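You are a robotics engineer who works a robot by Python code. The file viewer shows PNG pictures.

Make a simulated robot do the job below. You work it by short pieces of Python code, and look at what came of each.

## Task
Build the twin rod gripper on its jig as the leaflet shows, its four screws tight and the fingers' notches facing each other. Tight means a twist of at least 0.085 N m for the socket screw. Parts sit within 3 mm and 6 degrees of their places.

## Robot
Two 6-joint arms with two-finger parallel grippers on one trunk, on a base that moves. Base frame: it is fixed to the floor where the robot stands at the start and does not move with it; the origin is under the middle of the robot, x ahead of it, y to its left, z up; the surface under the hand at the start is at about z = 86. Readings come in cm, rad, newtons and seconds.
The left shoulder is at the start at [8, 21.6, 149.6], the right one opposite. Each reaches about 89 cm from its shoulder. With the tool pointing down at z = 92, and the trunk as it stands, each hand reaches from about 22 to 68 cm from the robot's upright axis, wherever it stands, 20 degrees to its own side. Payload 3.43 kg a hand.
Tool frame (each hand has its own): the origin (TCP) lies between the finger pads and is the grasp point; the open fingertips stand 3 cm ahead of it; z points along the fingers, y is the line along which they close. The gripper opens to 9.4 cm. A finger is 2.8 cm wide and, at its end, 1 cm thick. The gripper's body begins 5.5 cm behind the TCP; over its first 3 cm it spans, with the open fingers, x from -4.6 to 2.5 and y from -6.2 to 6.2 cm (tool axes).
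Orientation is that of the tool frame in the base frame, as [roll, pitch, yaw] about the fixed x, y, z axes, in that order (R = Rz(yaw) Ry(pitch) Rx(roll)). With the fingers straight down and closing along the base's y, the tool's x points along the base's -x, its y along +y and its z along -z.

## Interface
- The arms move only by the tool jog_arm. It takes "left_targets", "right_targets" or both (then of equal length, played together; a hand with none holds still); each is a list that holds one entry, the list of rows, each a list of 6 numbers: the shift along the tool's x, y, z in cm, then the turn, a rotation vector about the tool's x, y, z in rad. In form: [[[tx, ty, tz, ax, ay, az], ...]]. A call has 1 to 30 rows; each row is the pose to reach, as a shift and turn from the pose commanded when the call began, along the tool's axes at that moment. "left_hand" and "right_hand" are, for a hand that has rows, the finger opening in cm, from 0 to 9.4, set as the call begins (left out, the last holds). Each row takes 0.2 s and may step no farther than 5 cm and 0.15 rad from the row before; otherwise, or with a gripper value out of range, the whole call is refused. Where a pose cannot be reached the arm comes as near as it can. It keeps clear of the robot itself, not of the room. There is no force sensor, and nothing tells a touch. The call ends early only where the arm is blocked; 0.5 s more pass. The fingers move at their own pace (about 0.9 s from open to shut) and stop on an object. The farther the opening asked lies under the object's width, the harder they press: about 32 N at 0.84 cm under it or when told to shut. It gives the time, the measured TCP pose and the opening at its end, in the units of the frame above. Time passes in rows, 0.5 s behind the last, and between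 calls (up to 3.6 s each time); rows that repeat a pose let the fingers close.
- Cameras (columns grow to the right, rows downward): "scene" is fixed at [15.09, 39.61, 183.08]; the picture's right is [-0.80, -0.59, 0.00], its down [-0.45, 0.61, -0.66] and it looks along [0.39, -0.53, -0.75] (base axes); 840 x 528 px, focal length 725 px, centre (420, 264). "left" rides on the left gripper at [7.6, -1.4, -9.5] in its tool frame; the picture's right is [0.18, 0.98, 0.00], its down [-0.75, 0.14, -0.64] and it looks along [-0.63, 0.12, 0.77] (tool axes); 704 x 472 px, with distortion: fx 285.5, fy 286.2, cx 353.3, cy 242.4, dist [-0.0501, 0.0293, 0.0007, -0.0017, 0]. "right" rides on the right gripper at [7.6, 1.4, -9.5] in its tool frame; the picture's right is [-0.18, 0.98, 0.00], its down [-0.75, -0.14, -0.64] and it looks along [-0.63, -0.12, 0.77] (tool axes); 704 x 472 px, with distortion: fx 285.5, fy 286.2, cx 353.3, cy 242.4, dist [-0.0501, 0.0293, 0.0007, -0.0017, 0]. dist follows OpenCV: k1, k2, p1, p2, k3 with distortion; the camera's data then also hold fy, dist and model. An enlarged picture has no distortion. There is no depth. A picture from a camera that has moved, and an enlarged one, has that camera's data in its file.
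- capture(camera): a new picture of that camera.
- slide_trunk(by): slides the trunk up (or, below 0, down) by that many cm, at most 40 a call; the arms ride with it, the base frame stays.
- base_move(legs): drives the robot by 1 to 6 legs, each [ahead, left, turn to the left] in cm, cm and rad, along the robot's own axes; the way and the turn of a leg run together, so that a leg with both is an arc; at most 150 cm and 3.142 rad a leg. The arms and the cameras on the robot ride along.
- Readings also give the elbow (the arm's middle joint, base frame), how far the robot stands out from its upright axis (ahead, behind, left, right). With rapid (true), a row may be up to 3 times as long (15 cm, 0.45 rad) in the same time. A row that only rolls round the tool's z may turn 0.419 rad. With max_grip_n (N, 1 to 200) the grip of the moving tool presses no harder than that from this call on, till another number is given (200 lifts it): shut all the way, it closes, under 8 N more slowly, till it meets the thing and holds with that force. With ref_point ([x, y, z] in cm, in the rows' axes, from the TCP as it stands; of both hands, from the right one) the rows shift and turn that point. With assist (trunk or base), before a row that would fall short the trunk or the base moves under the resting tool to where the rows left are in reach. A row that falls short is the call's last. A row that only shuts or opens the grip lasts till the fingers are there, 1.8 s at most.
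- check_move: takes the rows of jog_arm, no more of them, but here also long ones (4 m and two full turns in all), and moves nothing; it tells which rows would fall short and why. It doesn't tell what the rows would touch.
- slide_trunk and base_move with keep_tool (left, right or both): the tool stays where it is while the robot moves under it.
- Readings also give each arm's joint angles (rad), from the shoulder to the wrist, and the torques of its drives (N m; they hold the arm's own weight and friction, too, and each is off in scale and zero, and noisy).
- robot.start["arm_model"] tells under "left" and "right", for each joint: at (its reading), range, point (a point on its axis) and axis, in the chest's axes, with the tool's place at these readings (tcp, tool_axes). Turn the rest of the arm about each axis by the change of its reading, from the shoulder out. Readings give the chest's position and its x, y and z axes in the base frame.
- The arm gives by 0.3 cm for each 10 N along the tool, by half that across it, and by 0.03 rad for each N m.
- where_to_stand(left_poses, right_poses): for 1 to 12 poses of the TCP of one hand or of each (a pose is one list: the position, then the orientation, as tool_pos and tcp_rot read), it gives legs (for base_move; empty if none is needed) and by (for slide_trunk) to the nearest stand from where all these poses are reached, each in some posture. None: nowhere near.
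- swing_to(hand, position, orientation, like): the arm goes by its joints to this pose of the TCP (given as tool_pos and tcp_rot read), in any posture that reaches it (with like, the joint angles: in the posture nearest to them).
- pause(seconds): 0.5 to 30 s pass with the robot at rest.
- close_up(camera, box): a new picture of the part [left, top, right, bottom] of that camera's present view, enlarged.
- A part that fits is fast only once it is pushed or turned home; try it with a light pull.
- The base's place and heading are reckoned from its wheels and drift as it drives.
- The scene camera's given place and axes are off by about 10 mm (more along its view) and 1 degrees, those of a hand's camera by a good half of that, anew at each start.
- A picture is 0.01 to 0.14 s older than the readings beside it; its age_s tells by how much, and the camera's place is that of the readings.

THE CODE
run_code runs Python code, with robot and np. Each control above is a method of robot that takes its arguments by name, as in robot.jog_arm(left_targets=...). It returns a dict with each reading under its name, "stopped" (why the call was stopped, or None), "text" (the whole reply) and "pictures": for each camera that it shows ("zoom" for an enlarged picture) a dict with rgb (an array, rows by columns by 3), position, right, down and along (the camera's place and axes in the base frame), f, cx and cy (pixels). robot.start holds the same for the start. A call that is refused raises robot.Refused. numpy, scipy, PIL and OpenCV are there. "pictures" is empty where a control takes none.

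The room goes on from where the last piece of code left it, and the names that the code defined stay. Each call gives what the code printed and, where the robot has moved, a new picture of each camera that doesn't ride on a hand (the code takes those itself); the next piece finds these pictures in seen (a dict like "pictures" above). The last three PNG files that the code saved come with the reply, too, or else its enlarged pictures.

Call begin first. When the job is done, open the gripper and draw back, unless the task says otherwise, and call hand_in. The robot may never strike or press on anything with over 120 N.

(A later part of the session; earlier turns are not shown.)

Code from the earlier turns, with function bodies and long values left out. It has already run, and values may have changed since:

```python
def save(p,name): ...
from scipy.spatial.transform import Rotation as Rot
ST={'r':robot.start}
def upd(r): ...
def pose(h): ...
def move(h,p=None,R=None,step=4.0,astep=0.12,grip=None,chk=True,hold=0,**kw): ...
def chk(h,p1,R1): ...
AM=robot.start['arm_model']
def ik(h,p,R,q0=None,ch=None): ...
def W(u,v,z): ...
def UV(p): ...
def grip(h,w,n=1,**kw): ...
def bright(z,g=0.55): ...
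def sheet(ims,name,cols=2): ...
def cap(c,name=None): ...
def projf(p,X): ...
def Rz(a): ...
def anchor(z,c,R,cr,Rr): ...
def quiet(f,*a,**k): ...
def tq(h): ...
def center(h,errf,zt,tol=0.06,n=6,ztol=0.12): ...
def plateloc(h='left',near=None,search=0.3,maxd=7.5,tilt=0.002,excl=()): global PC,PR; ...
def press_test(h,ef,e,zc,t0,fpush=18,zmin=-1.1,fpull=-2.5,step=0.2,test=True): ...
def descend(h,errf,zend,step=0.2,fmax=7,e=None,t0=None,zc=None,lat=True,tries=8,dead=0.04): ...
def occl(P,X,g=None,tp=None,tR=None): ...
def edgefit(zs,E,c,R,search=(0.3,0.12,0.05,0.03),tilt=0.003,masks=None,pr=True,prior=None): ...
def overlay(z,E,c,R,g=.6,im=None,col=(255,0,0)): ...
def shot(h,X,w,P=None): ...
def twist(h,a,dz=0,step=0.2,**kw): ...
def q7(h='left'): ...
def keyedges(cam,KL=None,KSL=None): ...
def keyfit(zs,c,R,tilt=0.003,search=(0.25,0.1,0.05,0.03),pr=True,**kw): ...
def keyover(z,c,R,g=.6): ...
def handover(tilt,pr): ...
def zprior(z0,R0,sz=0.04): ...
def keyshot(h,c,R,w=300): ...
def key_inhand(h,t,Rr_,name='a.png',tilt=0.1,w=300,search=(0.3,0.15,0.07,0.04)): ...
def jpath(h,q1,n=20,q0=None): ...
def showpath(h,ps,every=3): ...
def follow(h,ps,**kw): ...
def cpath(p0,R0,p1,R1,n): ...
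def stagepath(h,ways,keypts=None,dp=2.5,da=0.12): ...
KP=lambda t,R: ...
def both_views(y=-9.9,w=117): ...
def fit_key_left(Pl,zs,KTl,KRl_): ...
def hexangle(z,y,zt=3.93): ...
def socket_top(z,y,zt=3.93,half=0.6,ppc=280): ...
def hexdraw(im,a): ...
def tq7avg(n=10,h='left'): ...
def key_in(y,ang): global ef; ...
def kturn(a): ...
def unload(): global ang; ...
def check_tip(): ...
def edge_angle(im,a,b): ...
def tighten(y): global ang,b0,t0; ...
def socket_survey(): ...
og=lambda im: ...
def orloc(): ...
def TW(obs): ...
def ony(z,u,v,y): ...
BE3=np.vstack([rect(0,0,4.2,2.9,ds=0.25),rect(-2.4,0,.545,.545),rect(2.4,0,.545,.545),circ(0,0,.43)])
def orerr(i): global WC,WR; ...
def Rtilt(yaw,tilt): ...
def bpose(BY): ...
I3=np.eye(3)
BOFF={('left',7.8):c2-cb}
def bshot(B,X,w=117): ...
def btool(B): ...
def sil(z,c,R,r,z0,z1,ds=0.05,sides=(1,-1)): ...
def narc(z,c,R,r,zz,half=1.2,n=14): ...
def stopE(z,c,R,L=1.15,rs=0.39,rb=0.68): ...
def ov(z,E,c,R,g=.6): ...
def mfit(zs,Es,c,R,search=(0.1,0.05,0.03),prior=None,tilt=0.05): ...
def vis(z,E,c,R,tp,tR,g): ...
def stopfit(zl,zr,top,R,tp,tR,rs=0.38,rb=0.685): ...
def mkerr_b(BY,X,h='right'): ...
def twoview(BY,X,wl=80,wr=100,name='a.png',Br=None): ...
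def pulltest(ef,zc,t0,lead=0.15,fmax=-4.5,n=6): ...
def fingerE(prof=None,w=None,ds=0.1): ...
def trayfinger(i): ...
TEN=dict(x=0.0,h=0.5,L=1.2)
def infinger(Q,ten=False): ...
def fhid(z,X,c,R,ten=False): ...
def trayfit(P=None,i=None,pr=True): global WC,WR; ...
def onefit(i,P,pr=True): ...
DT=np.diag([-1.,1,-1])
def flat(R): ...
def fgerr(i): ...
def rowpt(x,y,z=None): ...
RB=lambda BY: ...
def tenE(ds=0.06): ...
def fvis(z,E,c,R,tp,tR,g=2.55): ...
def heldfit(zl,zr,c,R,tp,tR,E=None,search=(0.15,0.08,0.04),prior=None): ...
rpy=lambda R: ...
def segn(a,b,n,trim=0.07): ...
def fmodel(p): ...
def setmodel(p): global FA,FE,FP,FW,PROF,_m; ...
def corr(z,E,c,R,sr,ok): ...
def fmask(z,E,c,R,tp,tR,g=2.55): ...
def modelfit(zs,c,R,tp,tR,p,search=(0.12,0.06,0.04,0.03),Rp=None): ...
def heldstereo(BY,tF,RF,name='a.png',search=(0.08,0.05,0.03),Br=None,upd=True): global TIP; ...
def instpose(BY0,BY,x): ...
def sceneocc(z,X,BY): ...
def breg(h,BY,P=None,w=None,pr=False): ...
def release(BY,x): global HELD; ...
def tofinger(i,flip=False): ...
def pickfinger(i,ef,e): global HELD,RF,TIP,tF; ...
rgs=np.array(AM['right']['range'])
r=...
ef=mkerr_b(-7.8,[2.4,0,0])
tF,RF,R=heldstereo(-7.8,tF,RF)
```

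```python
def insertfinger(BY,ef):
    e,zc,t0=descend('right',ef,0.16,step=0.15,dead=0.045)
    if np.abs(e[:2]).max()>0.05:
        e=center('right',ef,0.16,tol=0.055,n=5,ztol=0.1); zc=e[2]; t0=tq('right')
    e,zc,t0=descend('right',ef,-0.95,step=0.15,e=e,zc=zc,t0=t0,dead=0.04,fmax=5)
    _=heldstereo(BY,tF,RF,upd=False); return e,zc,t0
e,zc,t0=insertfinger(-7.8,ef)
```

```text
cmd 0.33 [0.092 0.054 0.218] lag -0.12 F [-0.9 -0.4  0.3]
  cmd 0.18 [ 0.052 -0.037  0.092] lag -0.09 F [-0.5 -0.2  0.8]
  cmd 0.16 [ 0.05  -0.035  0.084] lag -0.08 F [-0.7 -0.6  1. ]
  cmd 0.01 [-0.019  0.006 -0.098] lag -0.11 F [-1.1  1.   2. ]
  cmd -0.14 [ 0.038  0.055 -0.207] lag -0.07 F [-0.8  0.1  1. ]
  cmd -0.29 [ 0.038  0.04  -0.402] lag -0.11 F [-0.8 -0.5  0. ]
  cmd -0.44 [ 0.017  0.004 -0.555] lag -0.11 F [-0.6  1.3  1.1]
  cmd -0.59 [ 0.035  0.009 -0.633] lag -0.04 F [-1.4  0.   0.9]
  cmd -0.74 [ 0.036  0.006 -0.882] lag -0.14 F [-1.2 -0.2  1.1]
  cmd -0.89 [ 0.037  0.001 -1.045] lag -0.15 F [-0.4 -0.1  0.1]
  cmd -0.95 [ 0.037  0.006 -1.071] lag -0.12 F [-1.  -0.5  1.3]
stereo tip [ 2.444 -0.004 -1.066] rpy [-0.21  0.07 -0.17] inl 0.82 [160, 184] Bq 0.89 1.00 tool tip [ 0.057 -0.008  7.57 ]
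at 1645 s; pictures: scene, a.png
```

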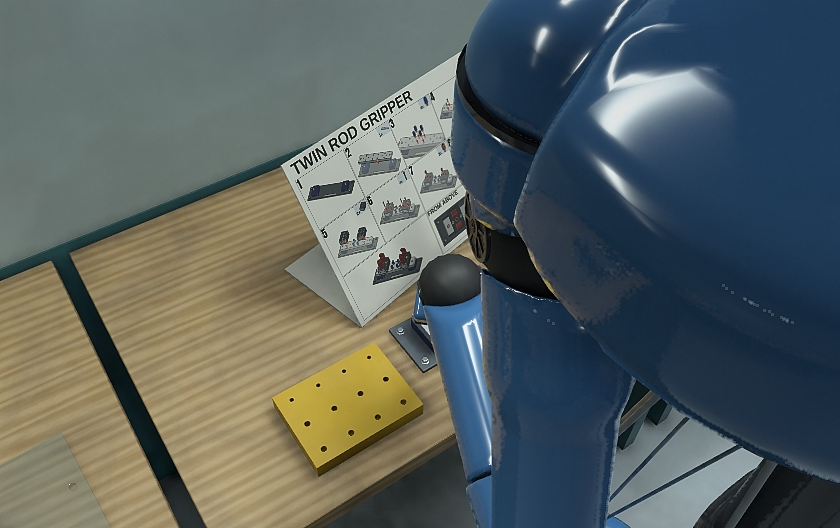

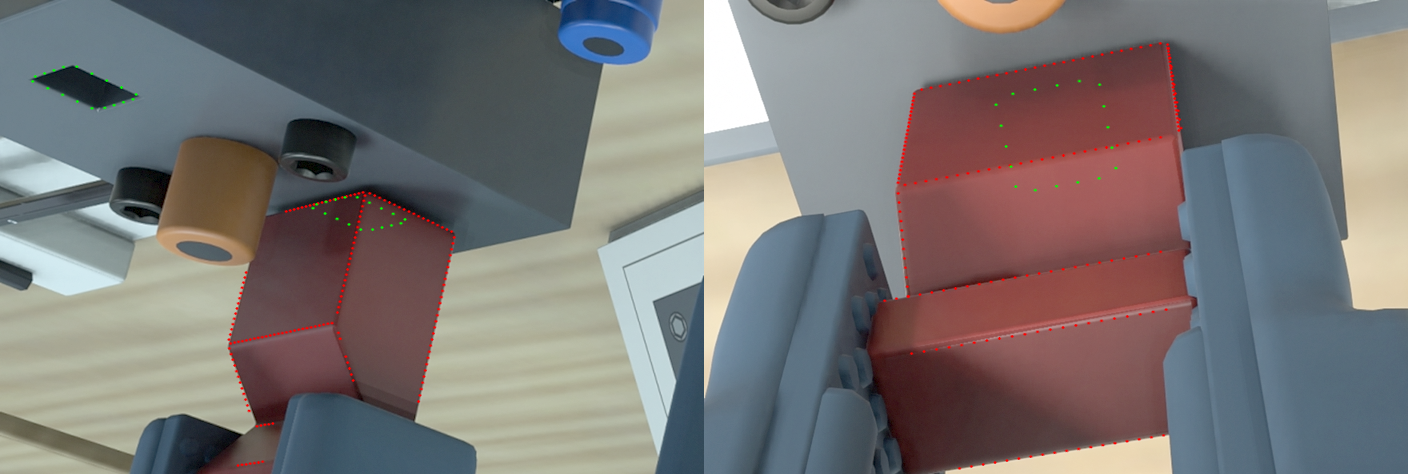

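```python
held,e,zc=press_test('right',ef,e,zc,t0,fpush=17,zmin=-2.0,fpull=-3.0,step=0.15)
_=heldstereo(-7.8,tF,RF,upd=False)
```

```text
push -1.10 [ 0.007  0.03  -1.169] F [-1.6  0.4  4.3]
  push -1.25 [ 0.008  0.028 -1.174] F [-2.2  0.   4.3]
  push -1.40 [ 0.005  0.03  -1.176] F [-3.8  1.2 10.5]
  push -1.55 [ 0.007  0.028 -1.177] F [-0.9 -0.3 17. ]
  push -1.70 [ 0.008  0.027 -1.172] F [-3.2  0.4 18.4]
  pull -1.18 [ 0.007  0.03  -1.175] F [-0.3 -1.2  3. ]
  pull -1.09 [ 0.007  0.031 -1.166] F [-1.4 -0.7  4.5]
  pull -1.00 [ 0.008  0.029 -1.176] F [-1.4 -4.3 -1.2]
  pull -0.91 [ 0.008  0.028 -1.175] F [-0.6  0.2 -2.8]
  pull -0.82 [ 0.007  0.03  -1.172] F [ 0.8 -1.2 -9.7]
  rest [ 0.004  0.028 -1.165] [-1.1 -1.3  0.4]
HELD True
stereo tip [ 2.456  0.021 -1.161] rpy [-0.04 -0.63 -0.02] inl 0.77 [132, 148] Bq 0.88 0.98 tool tip [ 0.014 -0.001  7.541]
at 1651 s; pictures: scene, a.png
```

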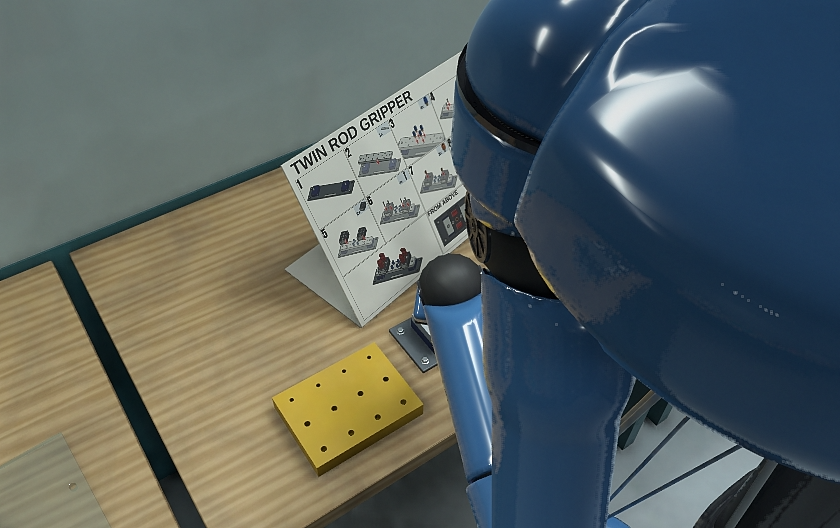

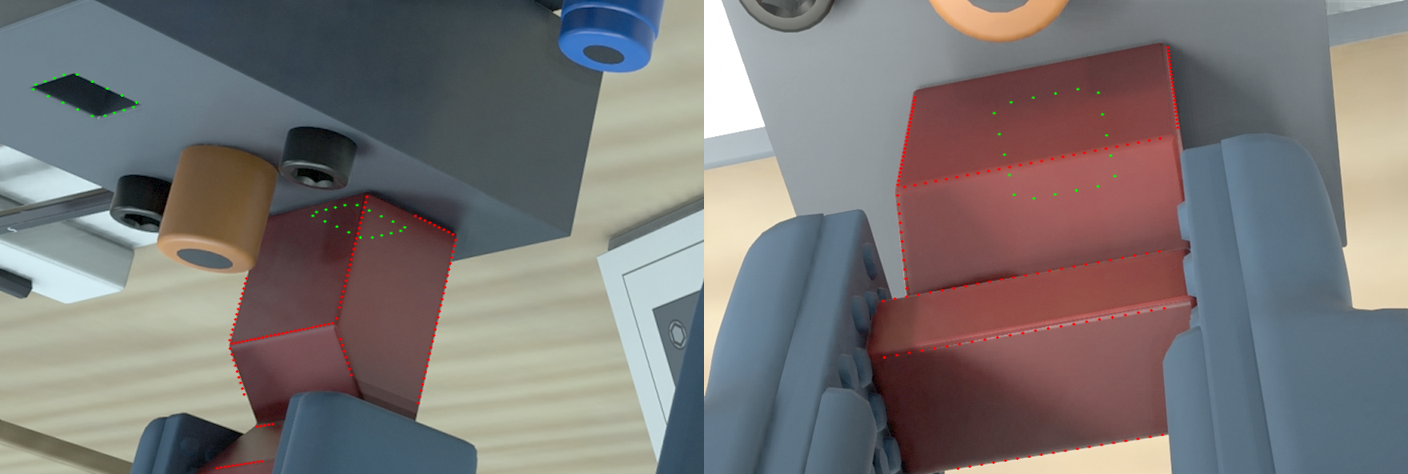

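```python
held,e,zc=press_test('right',ef,e,zc,t0,fpush=13,zmin=-2.0,step=0.2,test=False)
release(-7.8,2.4)
Bl,Br,zl,zr=twoview(-7.8,[2.0,0,2.0],wl=130,wr=170,name='b.png')
move('right',rowpt(2.4,-19,102.5),RB(-7.8))
c,R=trayfinger(2); RG=flat(R)@DT
move('right',c+[0,0,12.5],RG); print(q7('right'), ST['r']["right joints allow a turn about the tool's z of"])
print(ik('right',c+[0,0,6.4],flat(R)@Rz(np.pi)@DT,q0=np.array(ST['r']['right_joint angles'])+[0,0,0,0,0,0,3.1]))
print(ik('right',trayfinger(3)[0]+[0,0,6.4],flat(R)@Rz(np.pi)@DT,q0=np.array(ST['r']['right_joint angles'])+[0,0,0,0,0,0,3.1]))
```

```text
push -1.27 [ 0.008  0.028 -1.177] F [-1.1 -2.1  9.4]
  push -1.47 [ 0.005  0.029 -1.166] F [-1.9 -1.7 13.3]
HELD None
[ 59.925 -21.042 102.85 ] None
-0.518 [3.491, -2.443]
(array([ 0.528, -0.031,  0.   ,  1.734, -0.001, -1.703,  2.631]), np.float64(1.3353457893889822e-12))
(array([ 0.635,  0.035,  0.   ,  1.661, -0.001, -1.696,  2.524]), np.float64(3.265994735129399e-14))
at 1657 s; pictures: scene, b.png
```

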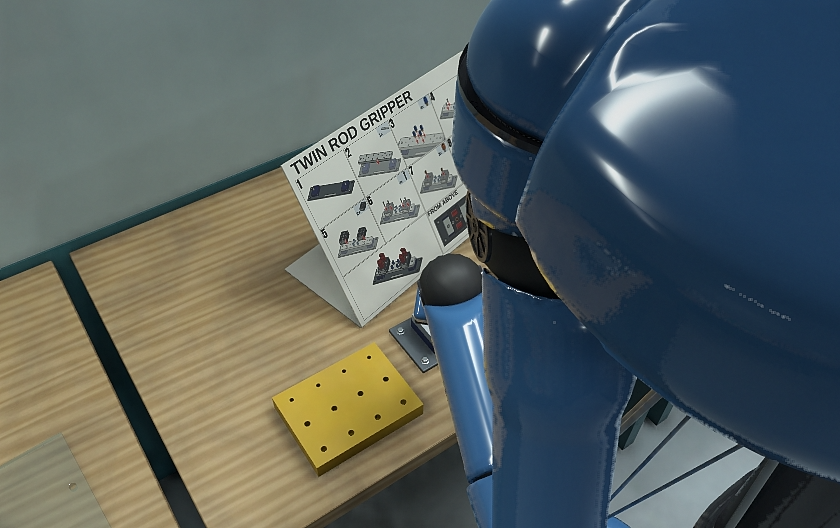

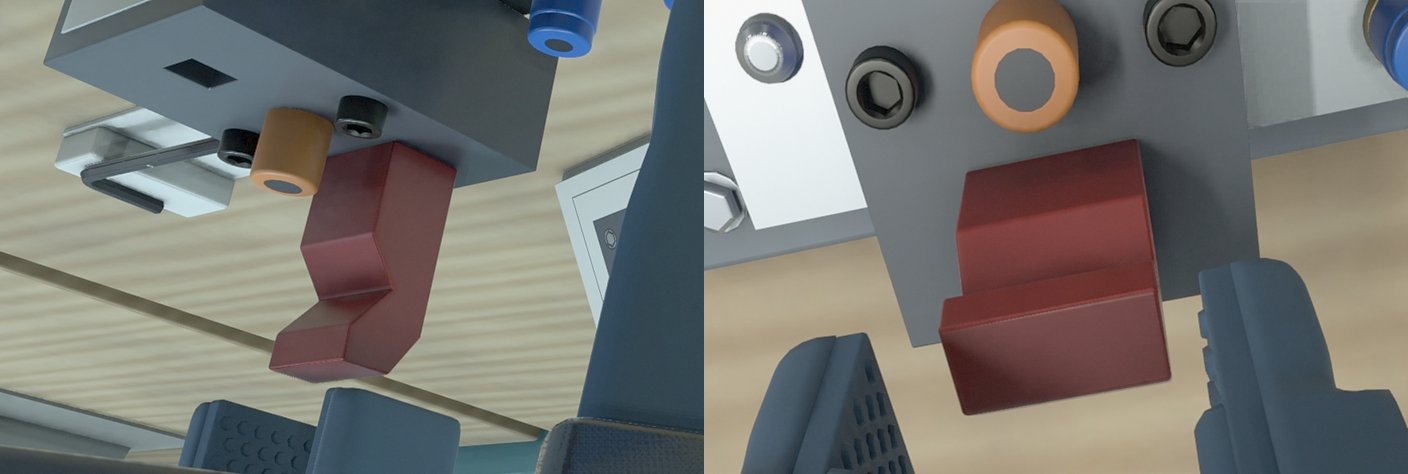

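```python
P=trayfit(); c,R=onefit(2,P); print(UV(c))
r=twist('right',np.pi); print(q7('right'),r['stopped'],UV(pose('right')[0]))
P=trayfit(); c,R=onefit(2,P); sheet([trayfit.im,onefit.im],'b.png'); save(P,'c.png')
```

```text
edge [ 48.286 -43.033  89.536] rpy [-0.29 -0.13 -1.62] inl 520/765 med mm 0.092
  edge [ 53.814 -45.439  87.953] rpy [-0.19  0.05 -1.29] inl 289/342 med mm 0.050
[ 53.814 -45.439  87.953]
2.632 None [ 53.932 -45.249 100.39 ]
  edge [ 48.245 -42.988  89.632] rpy [ 0.05  0.1  -1.58] inl 452/741 med mm 0.094
  edge [ 53.764 -45.395  88.01 ] rpy [ 0.13  0.03 -1.72] inl 258/296 med mm 0.041
at 1661 s; pictures: scene, b.png, c.png
```

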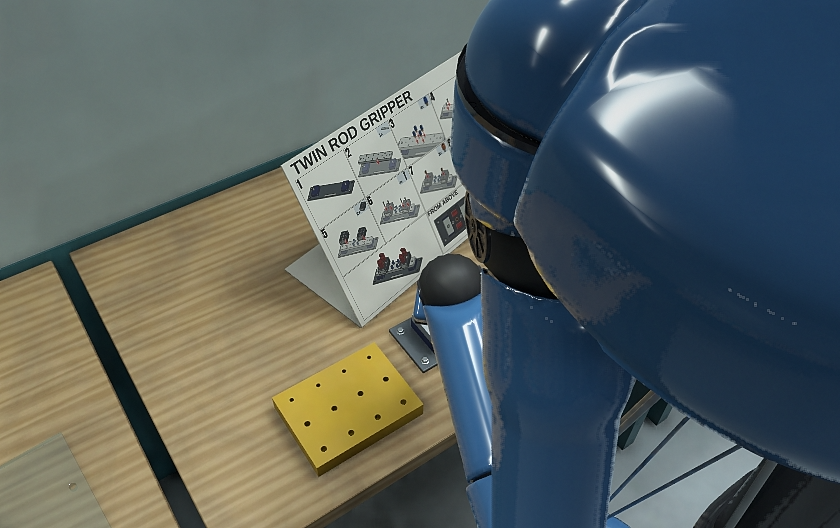

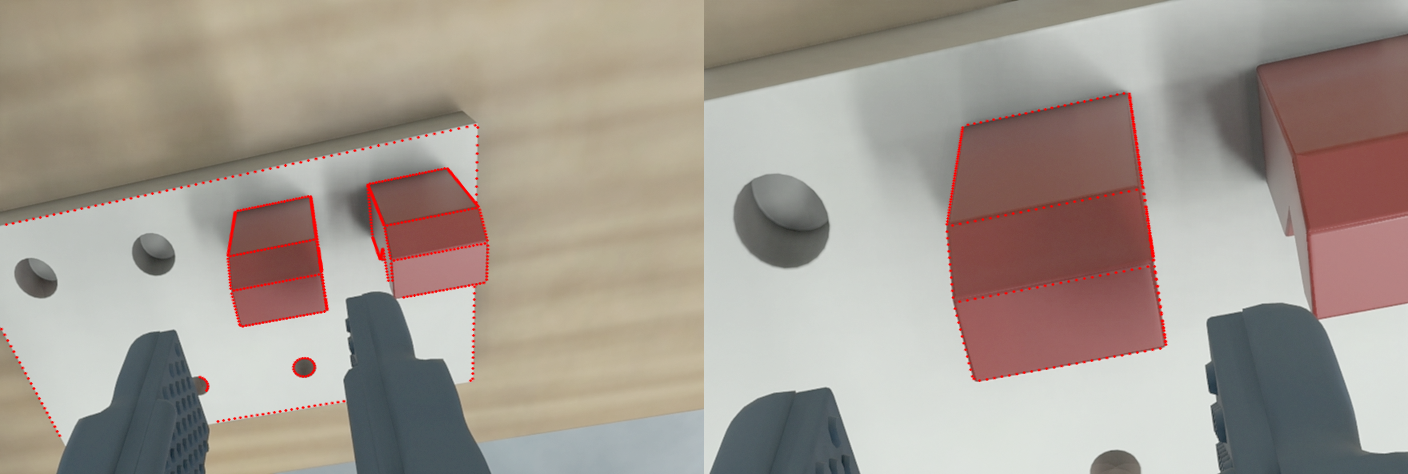

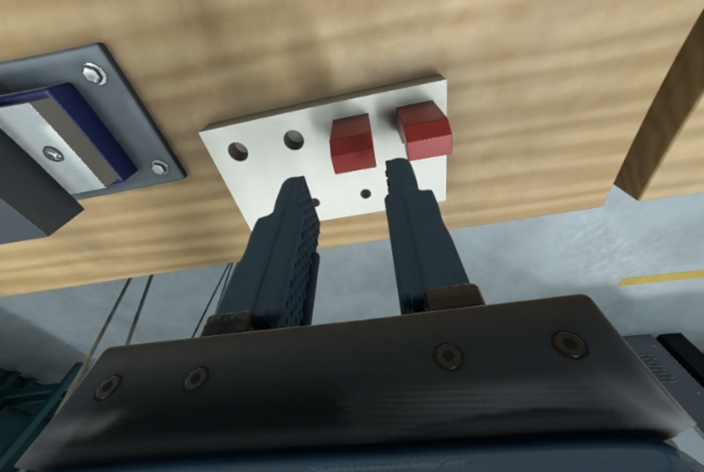

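```python
grip('right',3.2)
ef,e=tofinger(2,flip=True)
pickfinger(2,ef,e)
p,R=pose('right'); move('right',np.r_[p[:2],101.3],R)
r=twist('right',-np.pi,step=0.15); print(q7('right'),r['stopped'],UV(pose('right')[0]),r['chest position'])
print(RF)
```

```text
off [-0.082 -0.053  4.218]
  off [ 0.151 -0.066  1.942]
  off [ 0.073 -0.011  1.92 ]
yaw 0.09047270581391494
[-0.01  -0.021  0.094] 0.09146328744845933 [0.2 0.1 0.4]
[ 0.028 -0.037  6.543]
2.48 [-1.   0.2  1.3]
[-0.7  0.7  1. ]
[-0.4 -0.1 -0.8]
[-0.   0.3 -1.6]
-0.513 None [ 53.65  -45.351 101.41 ] [13.54, -10.68, 150.69]
[[ 1.  0.  0.]
 [ 0. -1.  0.]
 [ 0.  0. -1.]]
at 1676 s; pictures: scene, a.png, b.png
```

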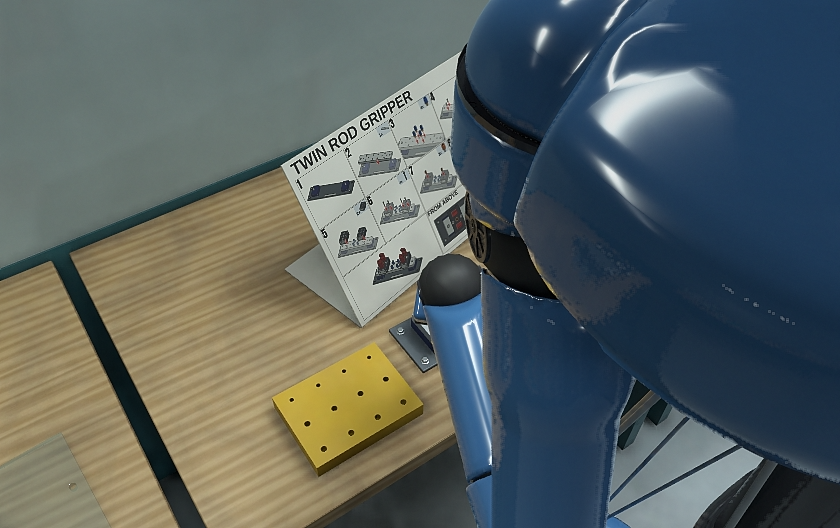

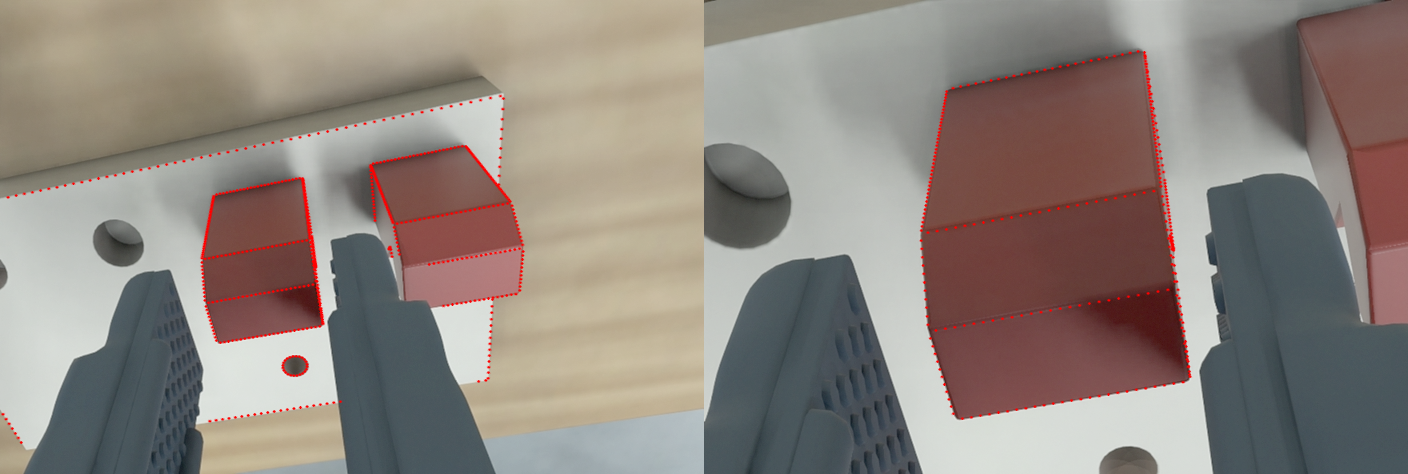

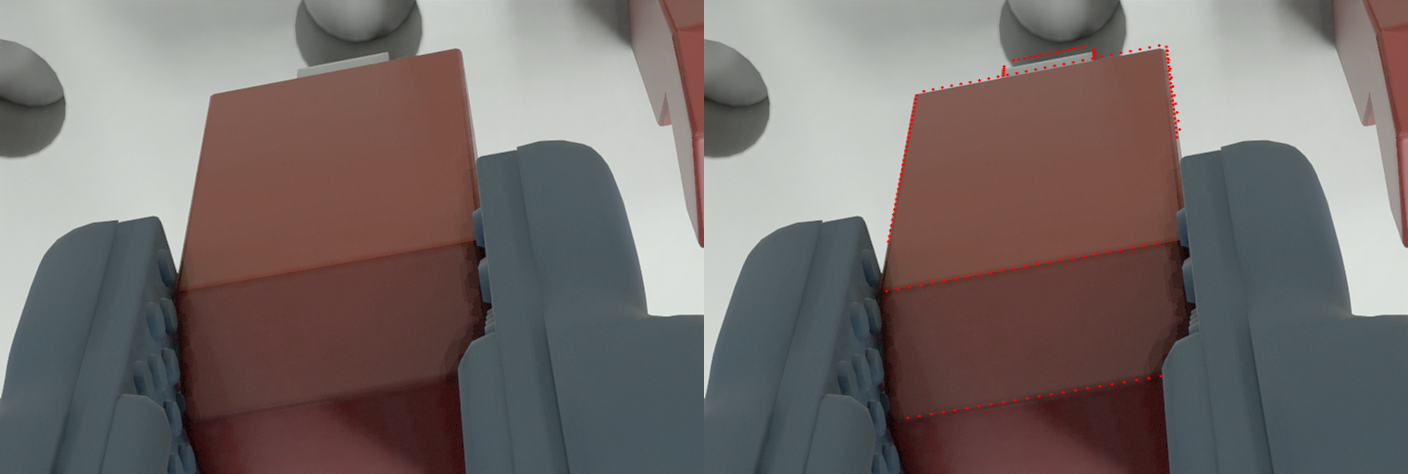

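```python
move('left',W(51,13,101.0),Rtilt(-42,25))
ZT=103.1
for wpt in [rowpt(-2.7,-21,102.5),rowpt(-2.7,-18),rowpt(-2.7,-7.8),rowpt(-2.6,0),rowpt(-2.45,7.8)]:
    c=chk('right',wpt,RB(7.8))
    if 'every row' not in c['text']: break
    r=move('right',wpt,RB(7.8),step=3); print(UV(pose('right')[0]),r['stopped'],r['right_joint angles'][5])
else:
    FPfar=FP.copy(); pn=FP.copy(); pn[11]=-0.023; setmodel(pn)
    tF,RF,R=heldstereo(7.8,tF,RF,search=(0.15,0.08,0.05,0.03),name='b.png'); HELD=(tF,RF)
```

```text
every row is in reach
[ 53.923 -33.927 102.11 ] None -1.953
every row is in reach
[ 54.591 -30.966 103.28 ] None -1.997
every row is in reach
[ 55.228 -20.791 103.17 ] None -1.993
every row is in reach
[ 54.994 -13.276 103.11 ] None -1.977
every row is in reach
[ 55.2    -5.239 103.24 ] None -1.96
stereo tip [-2.434  0.194  1.295] rpy [  0.36   0.38 179.64] inl 0.86 [65, 156] Bq 0.82 0.63 tool tip [-0.031 -0.019  7.823]
at 1683 s; pictures: scene, b.png
```

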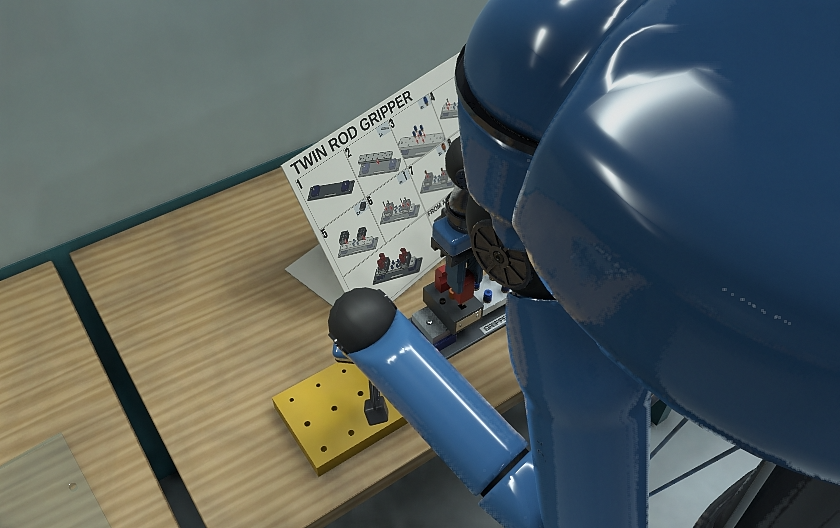

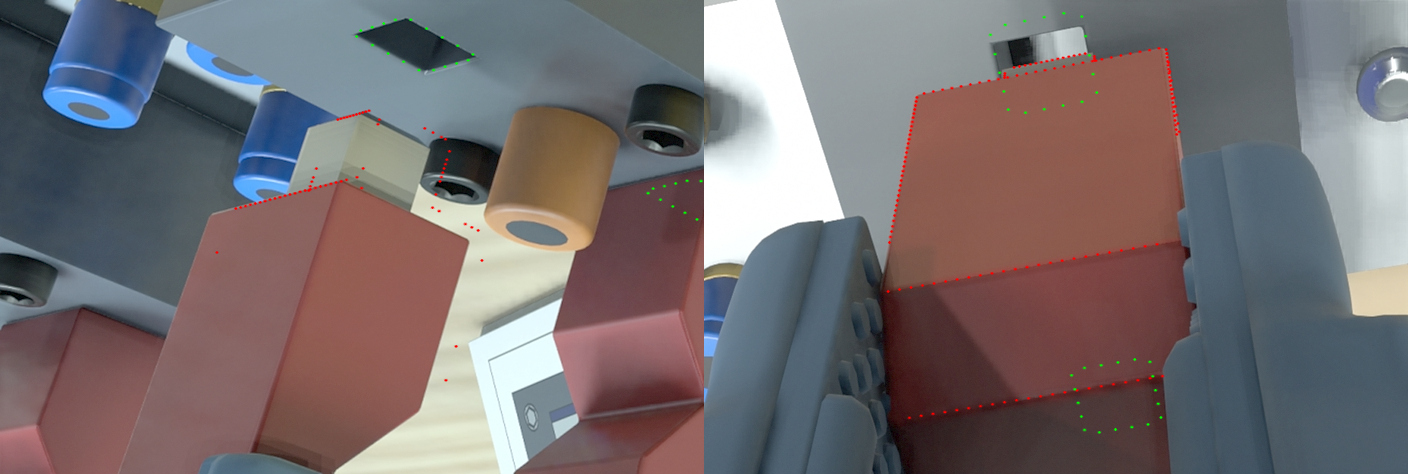

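```python
P=cap('right'); save(P,'a.png')
V=plateloc('right',near=np.array([-2.4,7.8,3.3]),maxd=20); print(V['ok'],BOFF)
cb,Rb=bpose(7.8); z=shot('right',cb+Rb@np.array([-2.0,0,0]),260,V['P']); sheet([bright(z,.6),overlay(z,BE3,cb,Rb)],'b.png')
```

```text
seen [(106, 0.99), (105, 1.0), (107, 1.0)]
  obj [ 57.707 -13.211  90.694] yaw -1.51 n 3 max 0.001
True {('left', 7.8): array([ 0.115, -0.089, -0.154]), ('right', 7.8): array([-0.012,  0.007,  0.013]), ('left', -7.8): array([ 0.109, -0.117, -0.23 ]), ('right', -7.8): array([ 0.015, -0.02 ,  0.016])}
at 1683 s; pictures: a.png, b.png
```

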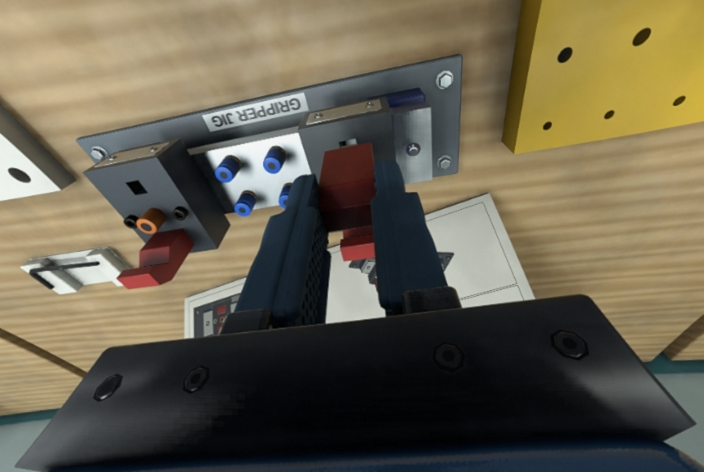

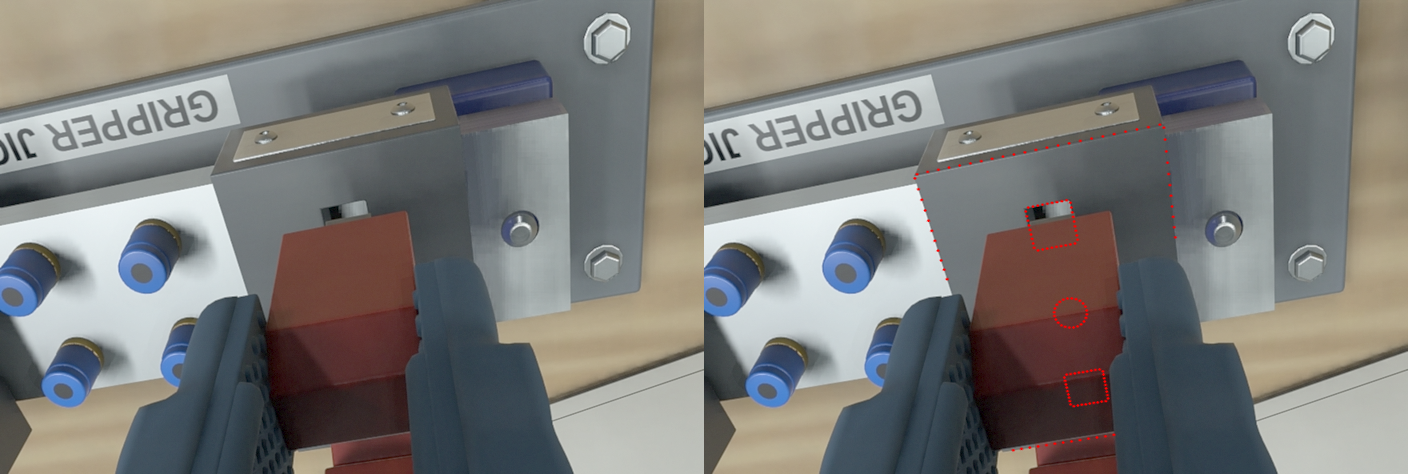

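```python
BOFF['right',7.8]=np.zeros(3); BOFF['right',-7.8]=np.zeros(3)
def breg(h,BY,P=None,w=None,pr=False):
    sr=(0.3,0.15,0.07,0.03); ctr=np.zeros(3)
    if h=='right':
        V=quiet(plateloc,'right',near=np.array([-2.4,BY,3.3]),maxd=20); P=V['P']; sr=(0.1,0.05,0.03) if V['ok'] else (0.15,0.07,0.03); ctr=np.array([-2.0,0,0])
        if not V['ok']: print('  (fittings not found)')
    P=P or cap(h); cb,Rb=bpose(BY); w=w or (170 if h=='left' else 200)
    if h=='left': cb=cb+BOFF[h,BY]
    z=shot(h,cb+Rb@ctr,w,P); za=anchor(z,cb,Rb,np.zeros(3),I3)
    m=~sceneocc(za,BE3[:,:3]+[0,0,0.01],BY)
    if HELD is not None:
        p,Rr=pose('right'); c0,R0=bpose(BY); cf=R0.T@(p+Rr@HELD[0]-c0); Rf=R0.T@Rr@HELD[1]
        for d in ([0,0,0],[0.12,0,0],[-0.12,0,0],[0,0.12,0],[0,-0.12,0]): m&=~fhid(za,BE3[:,:3]+[0,0,0.01],cf+d,Rf,True)
    pri=None if h=='left' else (lambda c,R:np.r_[(c-cb)[:2]/0.05,(c-cb)[2]/0.01,Rot.from_matrix(R@Rb.T).as_rotvec()/[0.001,0.001,0.003]])
    c,R,q,n=edgefit([z],BE3[m],cb,Rb,search=sr,tilt=0.004,pr=pr,prior=pri)
    if h=='left' and q>0.6 and n>40: BOFF[h,BY]=c-bpose(BY)[0]
    return dict(P=P,c=c,R=R,q=q,n=n,z=z,h=h,m=m,d=Rb.T@(c-cb))
Br=breg('right',7.8,pr=True); print(Br['d'])
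tF=np.array([0.028,0.005,6.5]); RF=DT@Rz(np.pi); HELD=(tF,RF)
tF,RF,R=heldstereo(7.8,tF,RF,search=(0.15,0.08,0.05,0.03),name='b.png',Br=Br); HELD=(tF,RF); print(tF)
```

```text
edge [57.965 -5.42  94.029] rpy [-0.01  0.01 -1.37] inl 51/57 med mm 0.032
[ 0.025 -0.003  0.003]
stereo tip [-2.696  0.215  1.482] rpy [   0.7     0.76 -179.95] inl 0.78 [166, 156] Bq 0.80 0.89 tool tip [ 0.011 -0.012  7.677]
[ 0.046 -0.     6.417]
at 1683 s; pictures: b.png
```

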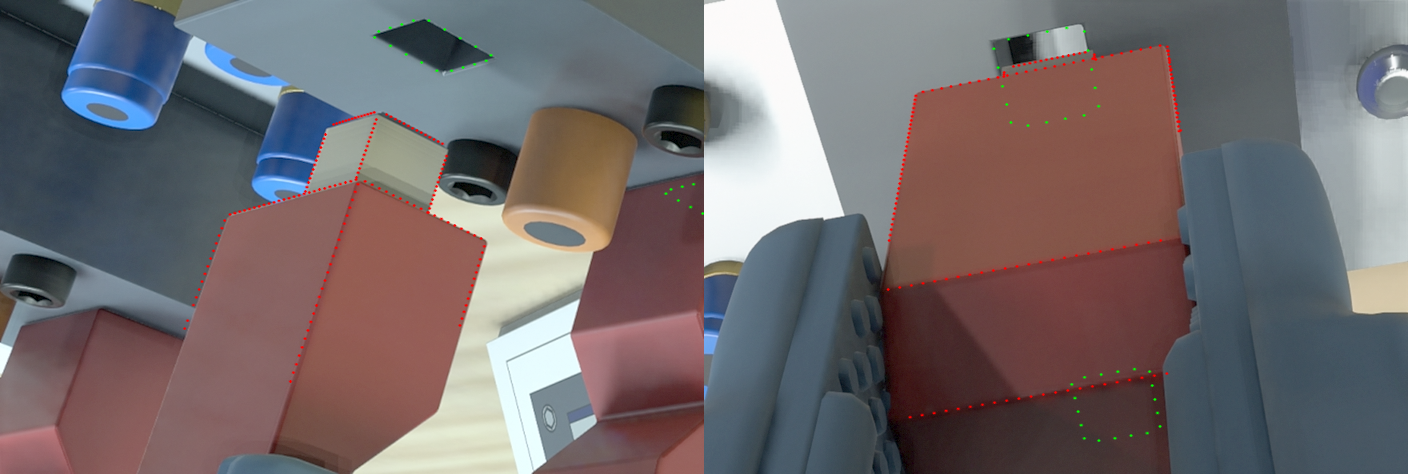

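```python
ef=mkerr_b(7.8,[-2.4,0,0]); e=center('right',ef,0.45,tol=0.07,n=4)
tF,RF,R=heldstereo(7.8,tF,RF); HELD=(tF,RF); print(R[:,2], btool(ef.B)[1][:,2])
```

```text
off [-0.29   0.222  1.48 ]
  off [ 0.044 -0.185  0.457]
  off [ 0.056 -0.145  0.465]
  off [ 0.068 -0.033  0.502]
  off* [-0.054 -0.049  0.427]
stereo tip [-2.445 -0.055  0.43 ] rpy [   0.85    0.9  -179.96] inl 0.75 [164, 154] Bq 0.75 0.92 tool tip [ 0.005 -0.016  7.667]
[-0.016  0.015  1.   ] [ 0.003 -0.003 -1.   ]
at 1686 s; pictures: scene, a.png
```

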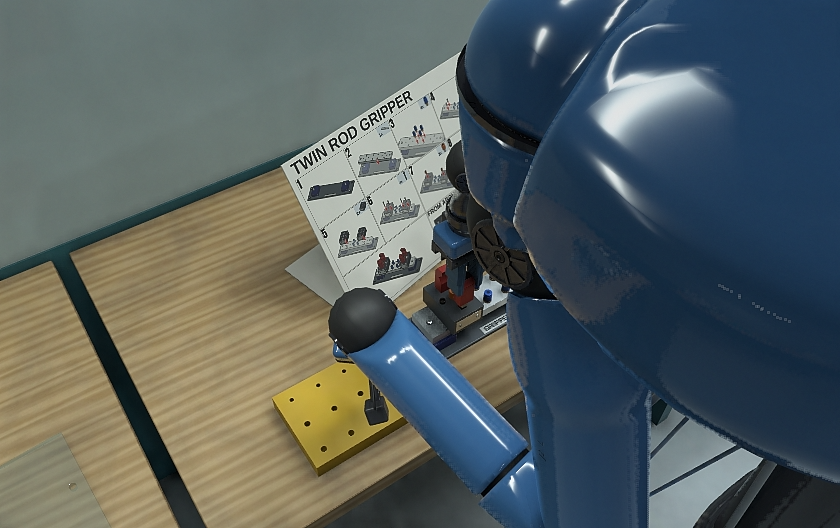

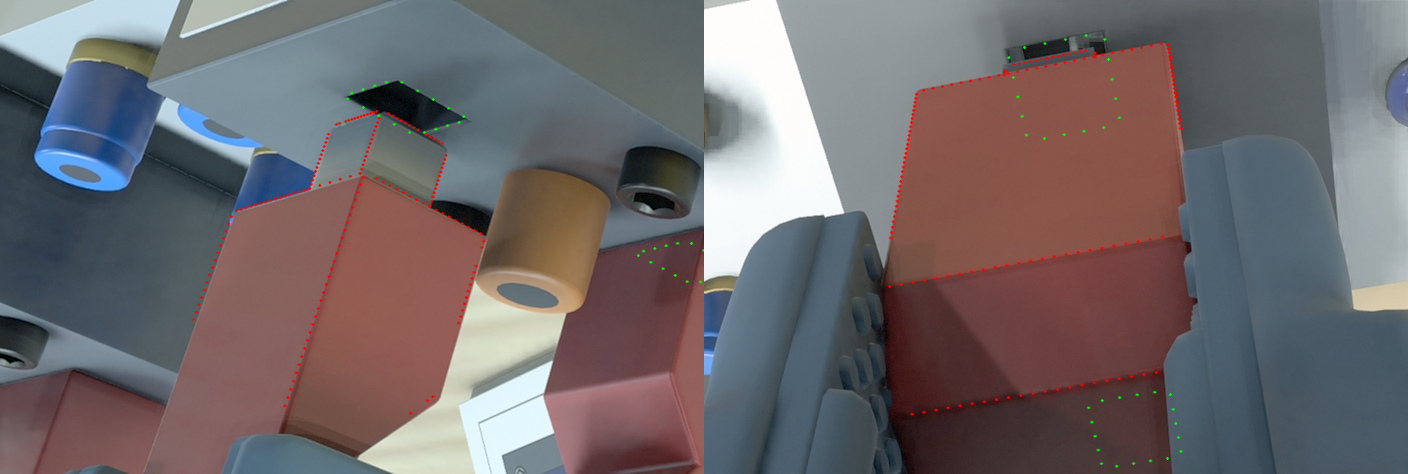

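```python
Bl=breg('left',7.8); Br=breg('right',7.8); tp,tR=btool(Br); c=tp+tR@tF; R0=tR@DT@Rz(np.pi)
zl=bshot(Bl,c+[0,0,1.2],110); zr=bshot(Br,c+[0,0,2.0],130)
_fm=fmask
def fmask(z,E,c,R,tp,tR,g=2.55):
    X=c+E[:,:3]@R.T; return ~fhid(z,X,c,R,True)&~occl(dict(z,h='right'),X,g,tp,tR)&((projf(z,X)[:,1]<440) if z.get('h')=='left' else True)
c2,R2,p=modelfit([zl,zr],c,R0,tp,tR,FP,search=(0.08,0.05,0.04,0.03)); print(c2,rpy(R2),p,'tip',c2+R2@np.array([p[11],0,-p[10]]))
sheet([ov(z,FA[fmask(z,FA,c2,R2,tp,tR)],c2,R2) for z in (zl,zr)],'a.png'); fmask=_fm
```

```text
inl 0.8629032258064516 372
[-2.484 -0.029  1.685] [   0.24   -0.37 -179.53] [ 0.886  1.29   2.188 -0.07   3.2    4.2    4.955  0.313  3.92   0.504  1.205 -0.026] tip [-2.466 -0.034  0.481]
at 1686 s; pictures: a.png
```

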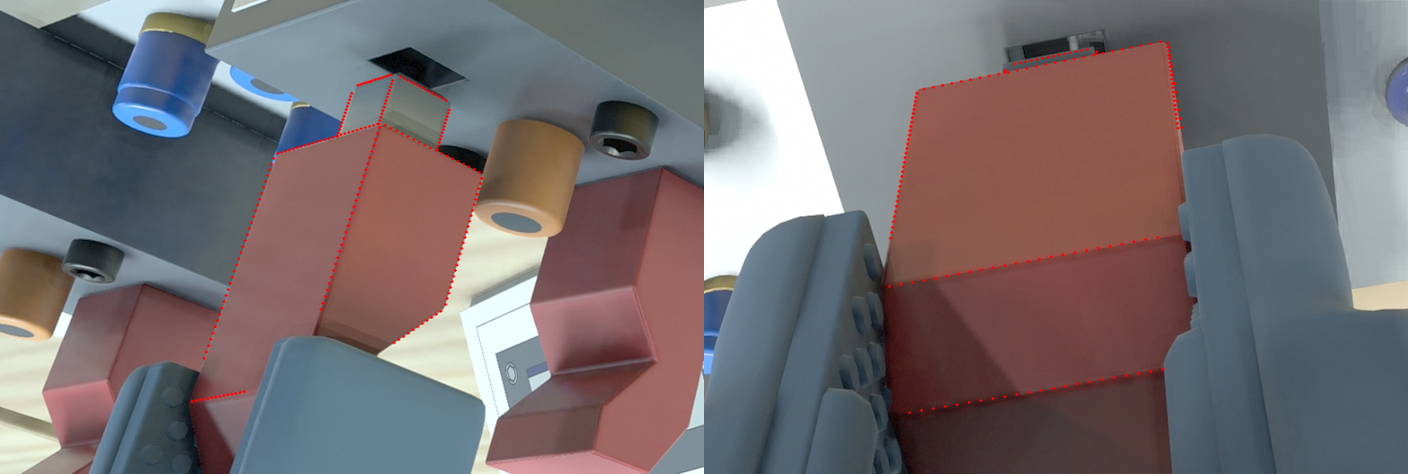

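```python
tF=tR.T@(c2-tp); RF=tR.T@R2; HELD=(tF,RF); TIP=tF+RF@np.array([TEN['x'],0,-TEN['L']]); print(TIP)
e,zc,t0=insertfinger(7.8,ef)
```

```text
[0.025 0.005 7.618]
  cmd 0.34 [0.022 0.046 0.36 ] lag 0.02 F [-0.1 -0.6  2.9]
  cmd 0.19 [-0.034 -0.088  0.189] lag 0.00 F [ 0.2 -1.1  2.1]
  cmd 0.16 [-0.041 -0.079  0.189] lag 0.03 F [-0.1 -0.8  0.2]
  off [-0.04  -0.08   0.185]
  off [-0.037 -0.079  0.19 ]
  off [0.033 0.014 0.253]
  cmd 0.10 [0.03 0.13 0.1 ] lag -0.00 F [-0.6 -1.5  0.4]
  cmd -0.05 [ 0.027  0.008 -0.033] lag 0.01 F [-0.7 -0.6  0.9]
  cmd -0.20 [-0.012  0.053 -0.297] lag -0.10 F [-0.7 -0.8  0.2]
  cmd -0.35 [ 0.019  0.059 -0.353] lag -0.01 F [-0.4 -0.9 -0.1]
  cmd -0.50 [-0.026  0.001 -0.5  ] lag -0.00 F [-0.1  0.2 -0.2]
  cmd -0.65 [ 0.02  -0.002 -0.533] lag 0.11 F [-2.6  1.7  0.5]
  cmd -0.80 [ 0.016  0.001 -0.674] lag 0.12 F [-3.9  2.3  2.8]
  cmd -0.95 [ 0.023 -0.003 -0.877] lag 0.07 F [-0.4  2.4  2.4]
  cmd -0.95 [ 0.02  -0.004 -0.888] lag 0.06 F [-0.2  2.9  2.5]
stereo tip [-2.366 -0.003 -0.882] rpy [  -0.02   -0.12 -179.34] inl 0.90 [142, 135] Bq 0.79 0.91 tool tip [0.011 0.004 7.614]
at 1695 s; pictures: scene, a.png
```

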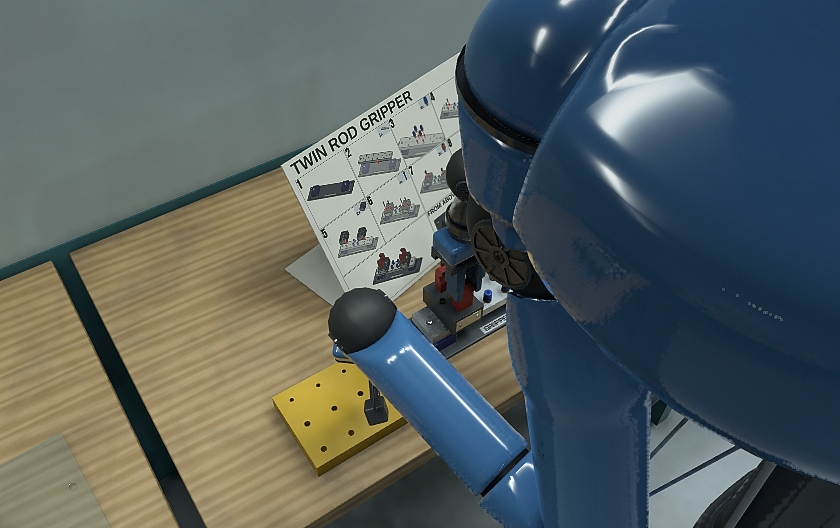

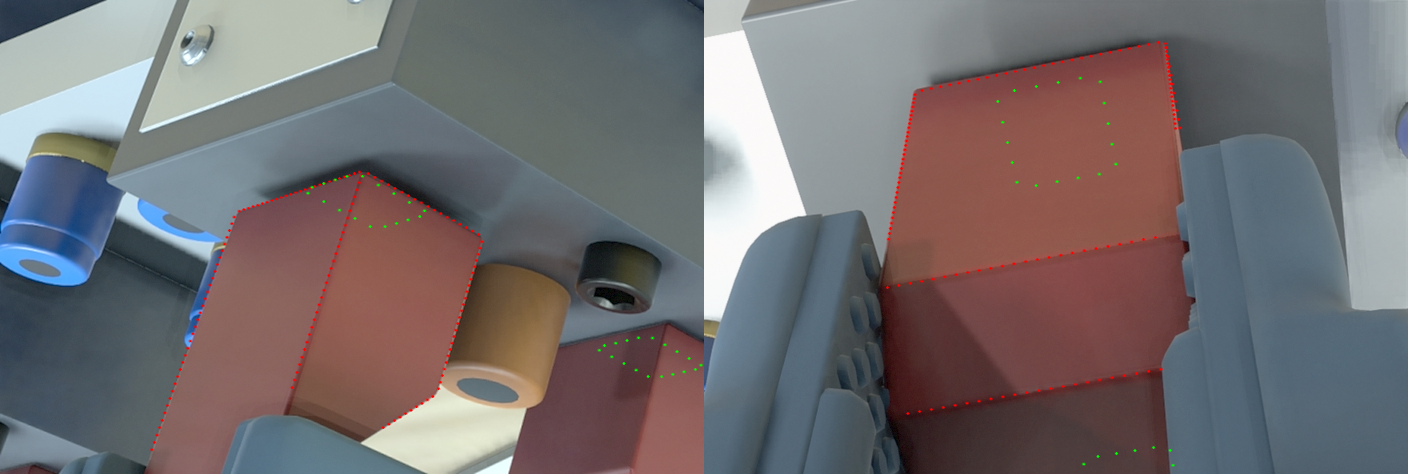

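```python
held,e,zc=press_test('right',ef,e,zc,t0,fpush=17,zmin=-2.05,fpull=-2.0,step=0.15)
_=heldstereo(7.8,tF,RF,upd=False)
```

```text
push -1.10 [-0.023 -0.001 -1.115] F [-0.7  0.7  0.9]
  push -1.25 [-0.013  0.016 -1.127] F [-1.   1.1  3.8]
  push -1.40 [-0.019  0.018 -1.109] F [-4.   0.6 11.7]
  push -1.55 [-0.018  0.019 -1.114] F [-3.7  0.3 14.5]
  push -1.70 [-0.015  0.018 -1.121] F [ 0.3 -3.6 19.3]
  pull -1.15 [-0.015  0.017 -1.118] F [ 0.5  0.  -0.3]
  pull -1.06 [-0.016  0.015 -1.117] F [ 0.4  0.4 -3.4]
  rest [-0.018  0.016 -1.115] [-2.1  1.2  2.5]
HELD True
stereo tip [-2.423  0.021 -1.098] rpy [   0.01   -0.32 -179.99] inl 0.94 [63, 99] Bq 0.67 0.95 tool tip [0.032 0.01  7.598]
at 1699 s; pictures: scene, a.png
```

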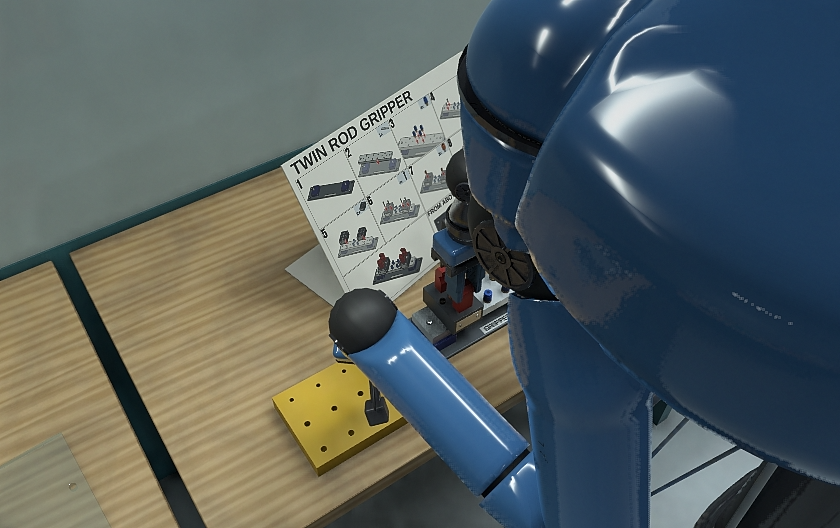

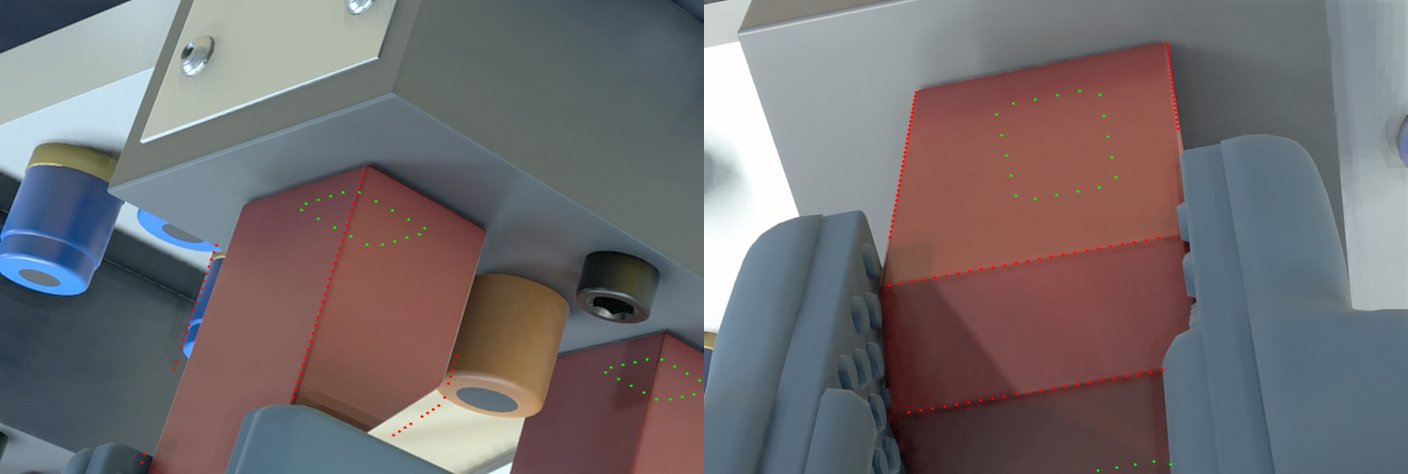

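```python
ok,e,zc=pulltest(ef,zc,t0,lead=0.13,fmax=-4.0)
held,e,zc=press_test('right',ef,e,zc,t0,fpush=13,zmin=-2.0,step=0.2,test=False)
if ok:
    release(7.8,-2.4)
    Pl=cap('left'); cb,Rb=bpose(7.8); save(shot('left',cb+[0,0,2.0],150,Pl),'b.png'); save(cap('right'),'a.png')
```

```text
pull -1.11 [-0.019  0.016 -1.116] [-2.3  2.8 -5.2]
  press [-0.016  0.016 -1.12 ] [-1.4 -1.7 14.3]
  rest [-0.014  0.015 -1.124] [-1.3 -0.6  3.5] OK
  push -1.42 [-0.014  0.015 -1.124] F [-2.4 -0.2  9.1]
  push -1.62 [-0.017  0.018 -1.12 ] F [-3.9  0.1 17.3]
HELD None
[ 55.459  -5.323 102.82 ] None
at 1705 s; pictures: scene, b.png, a.png
```

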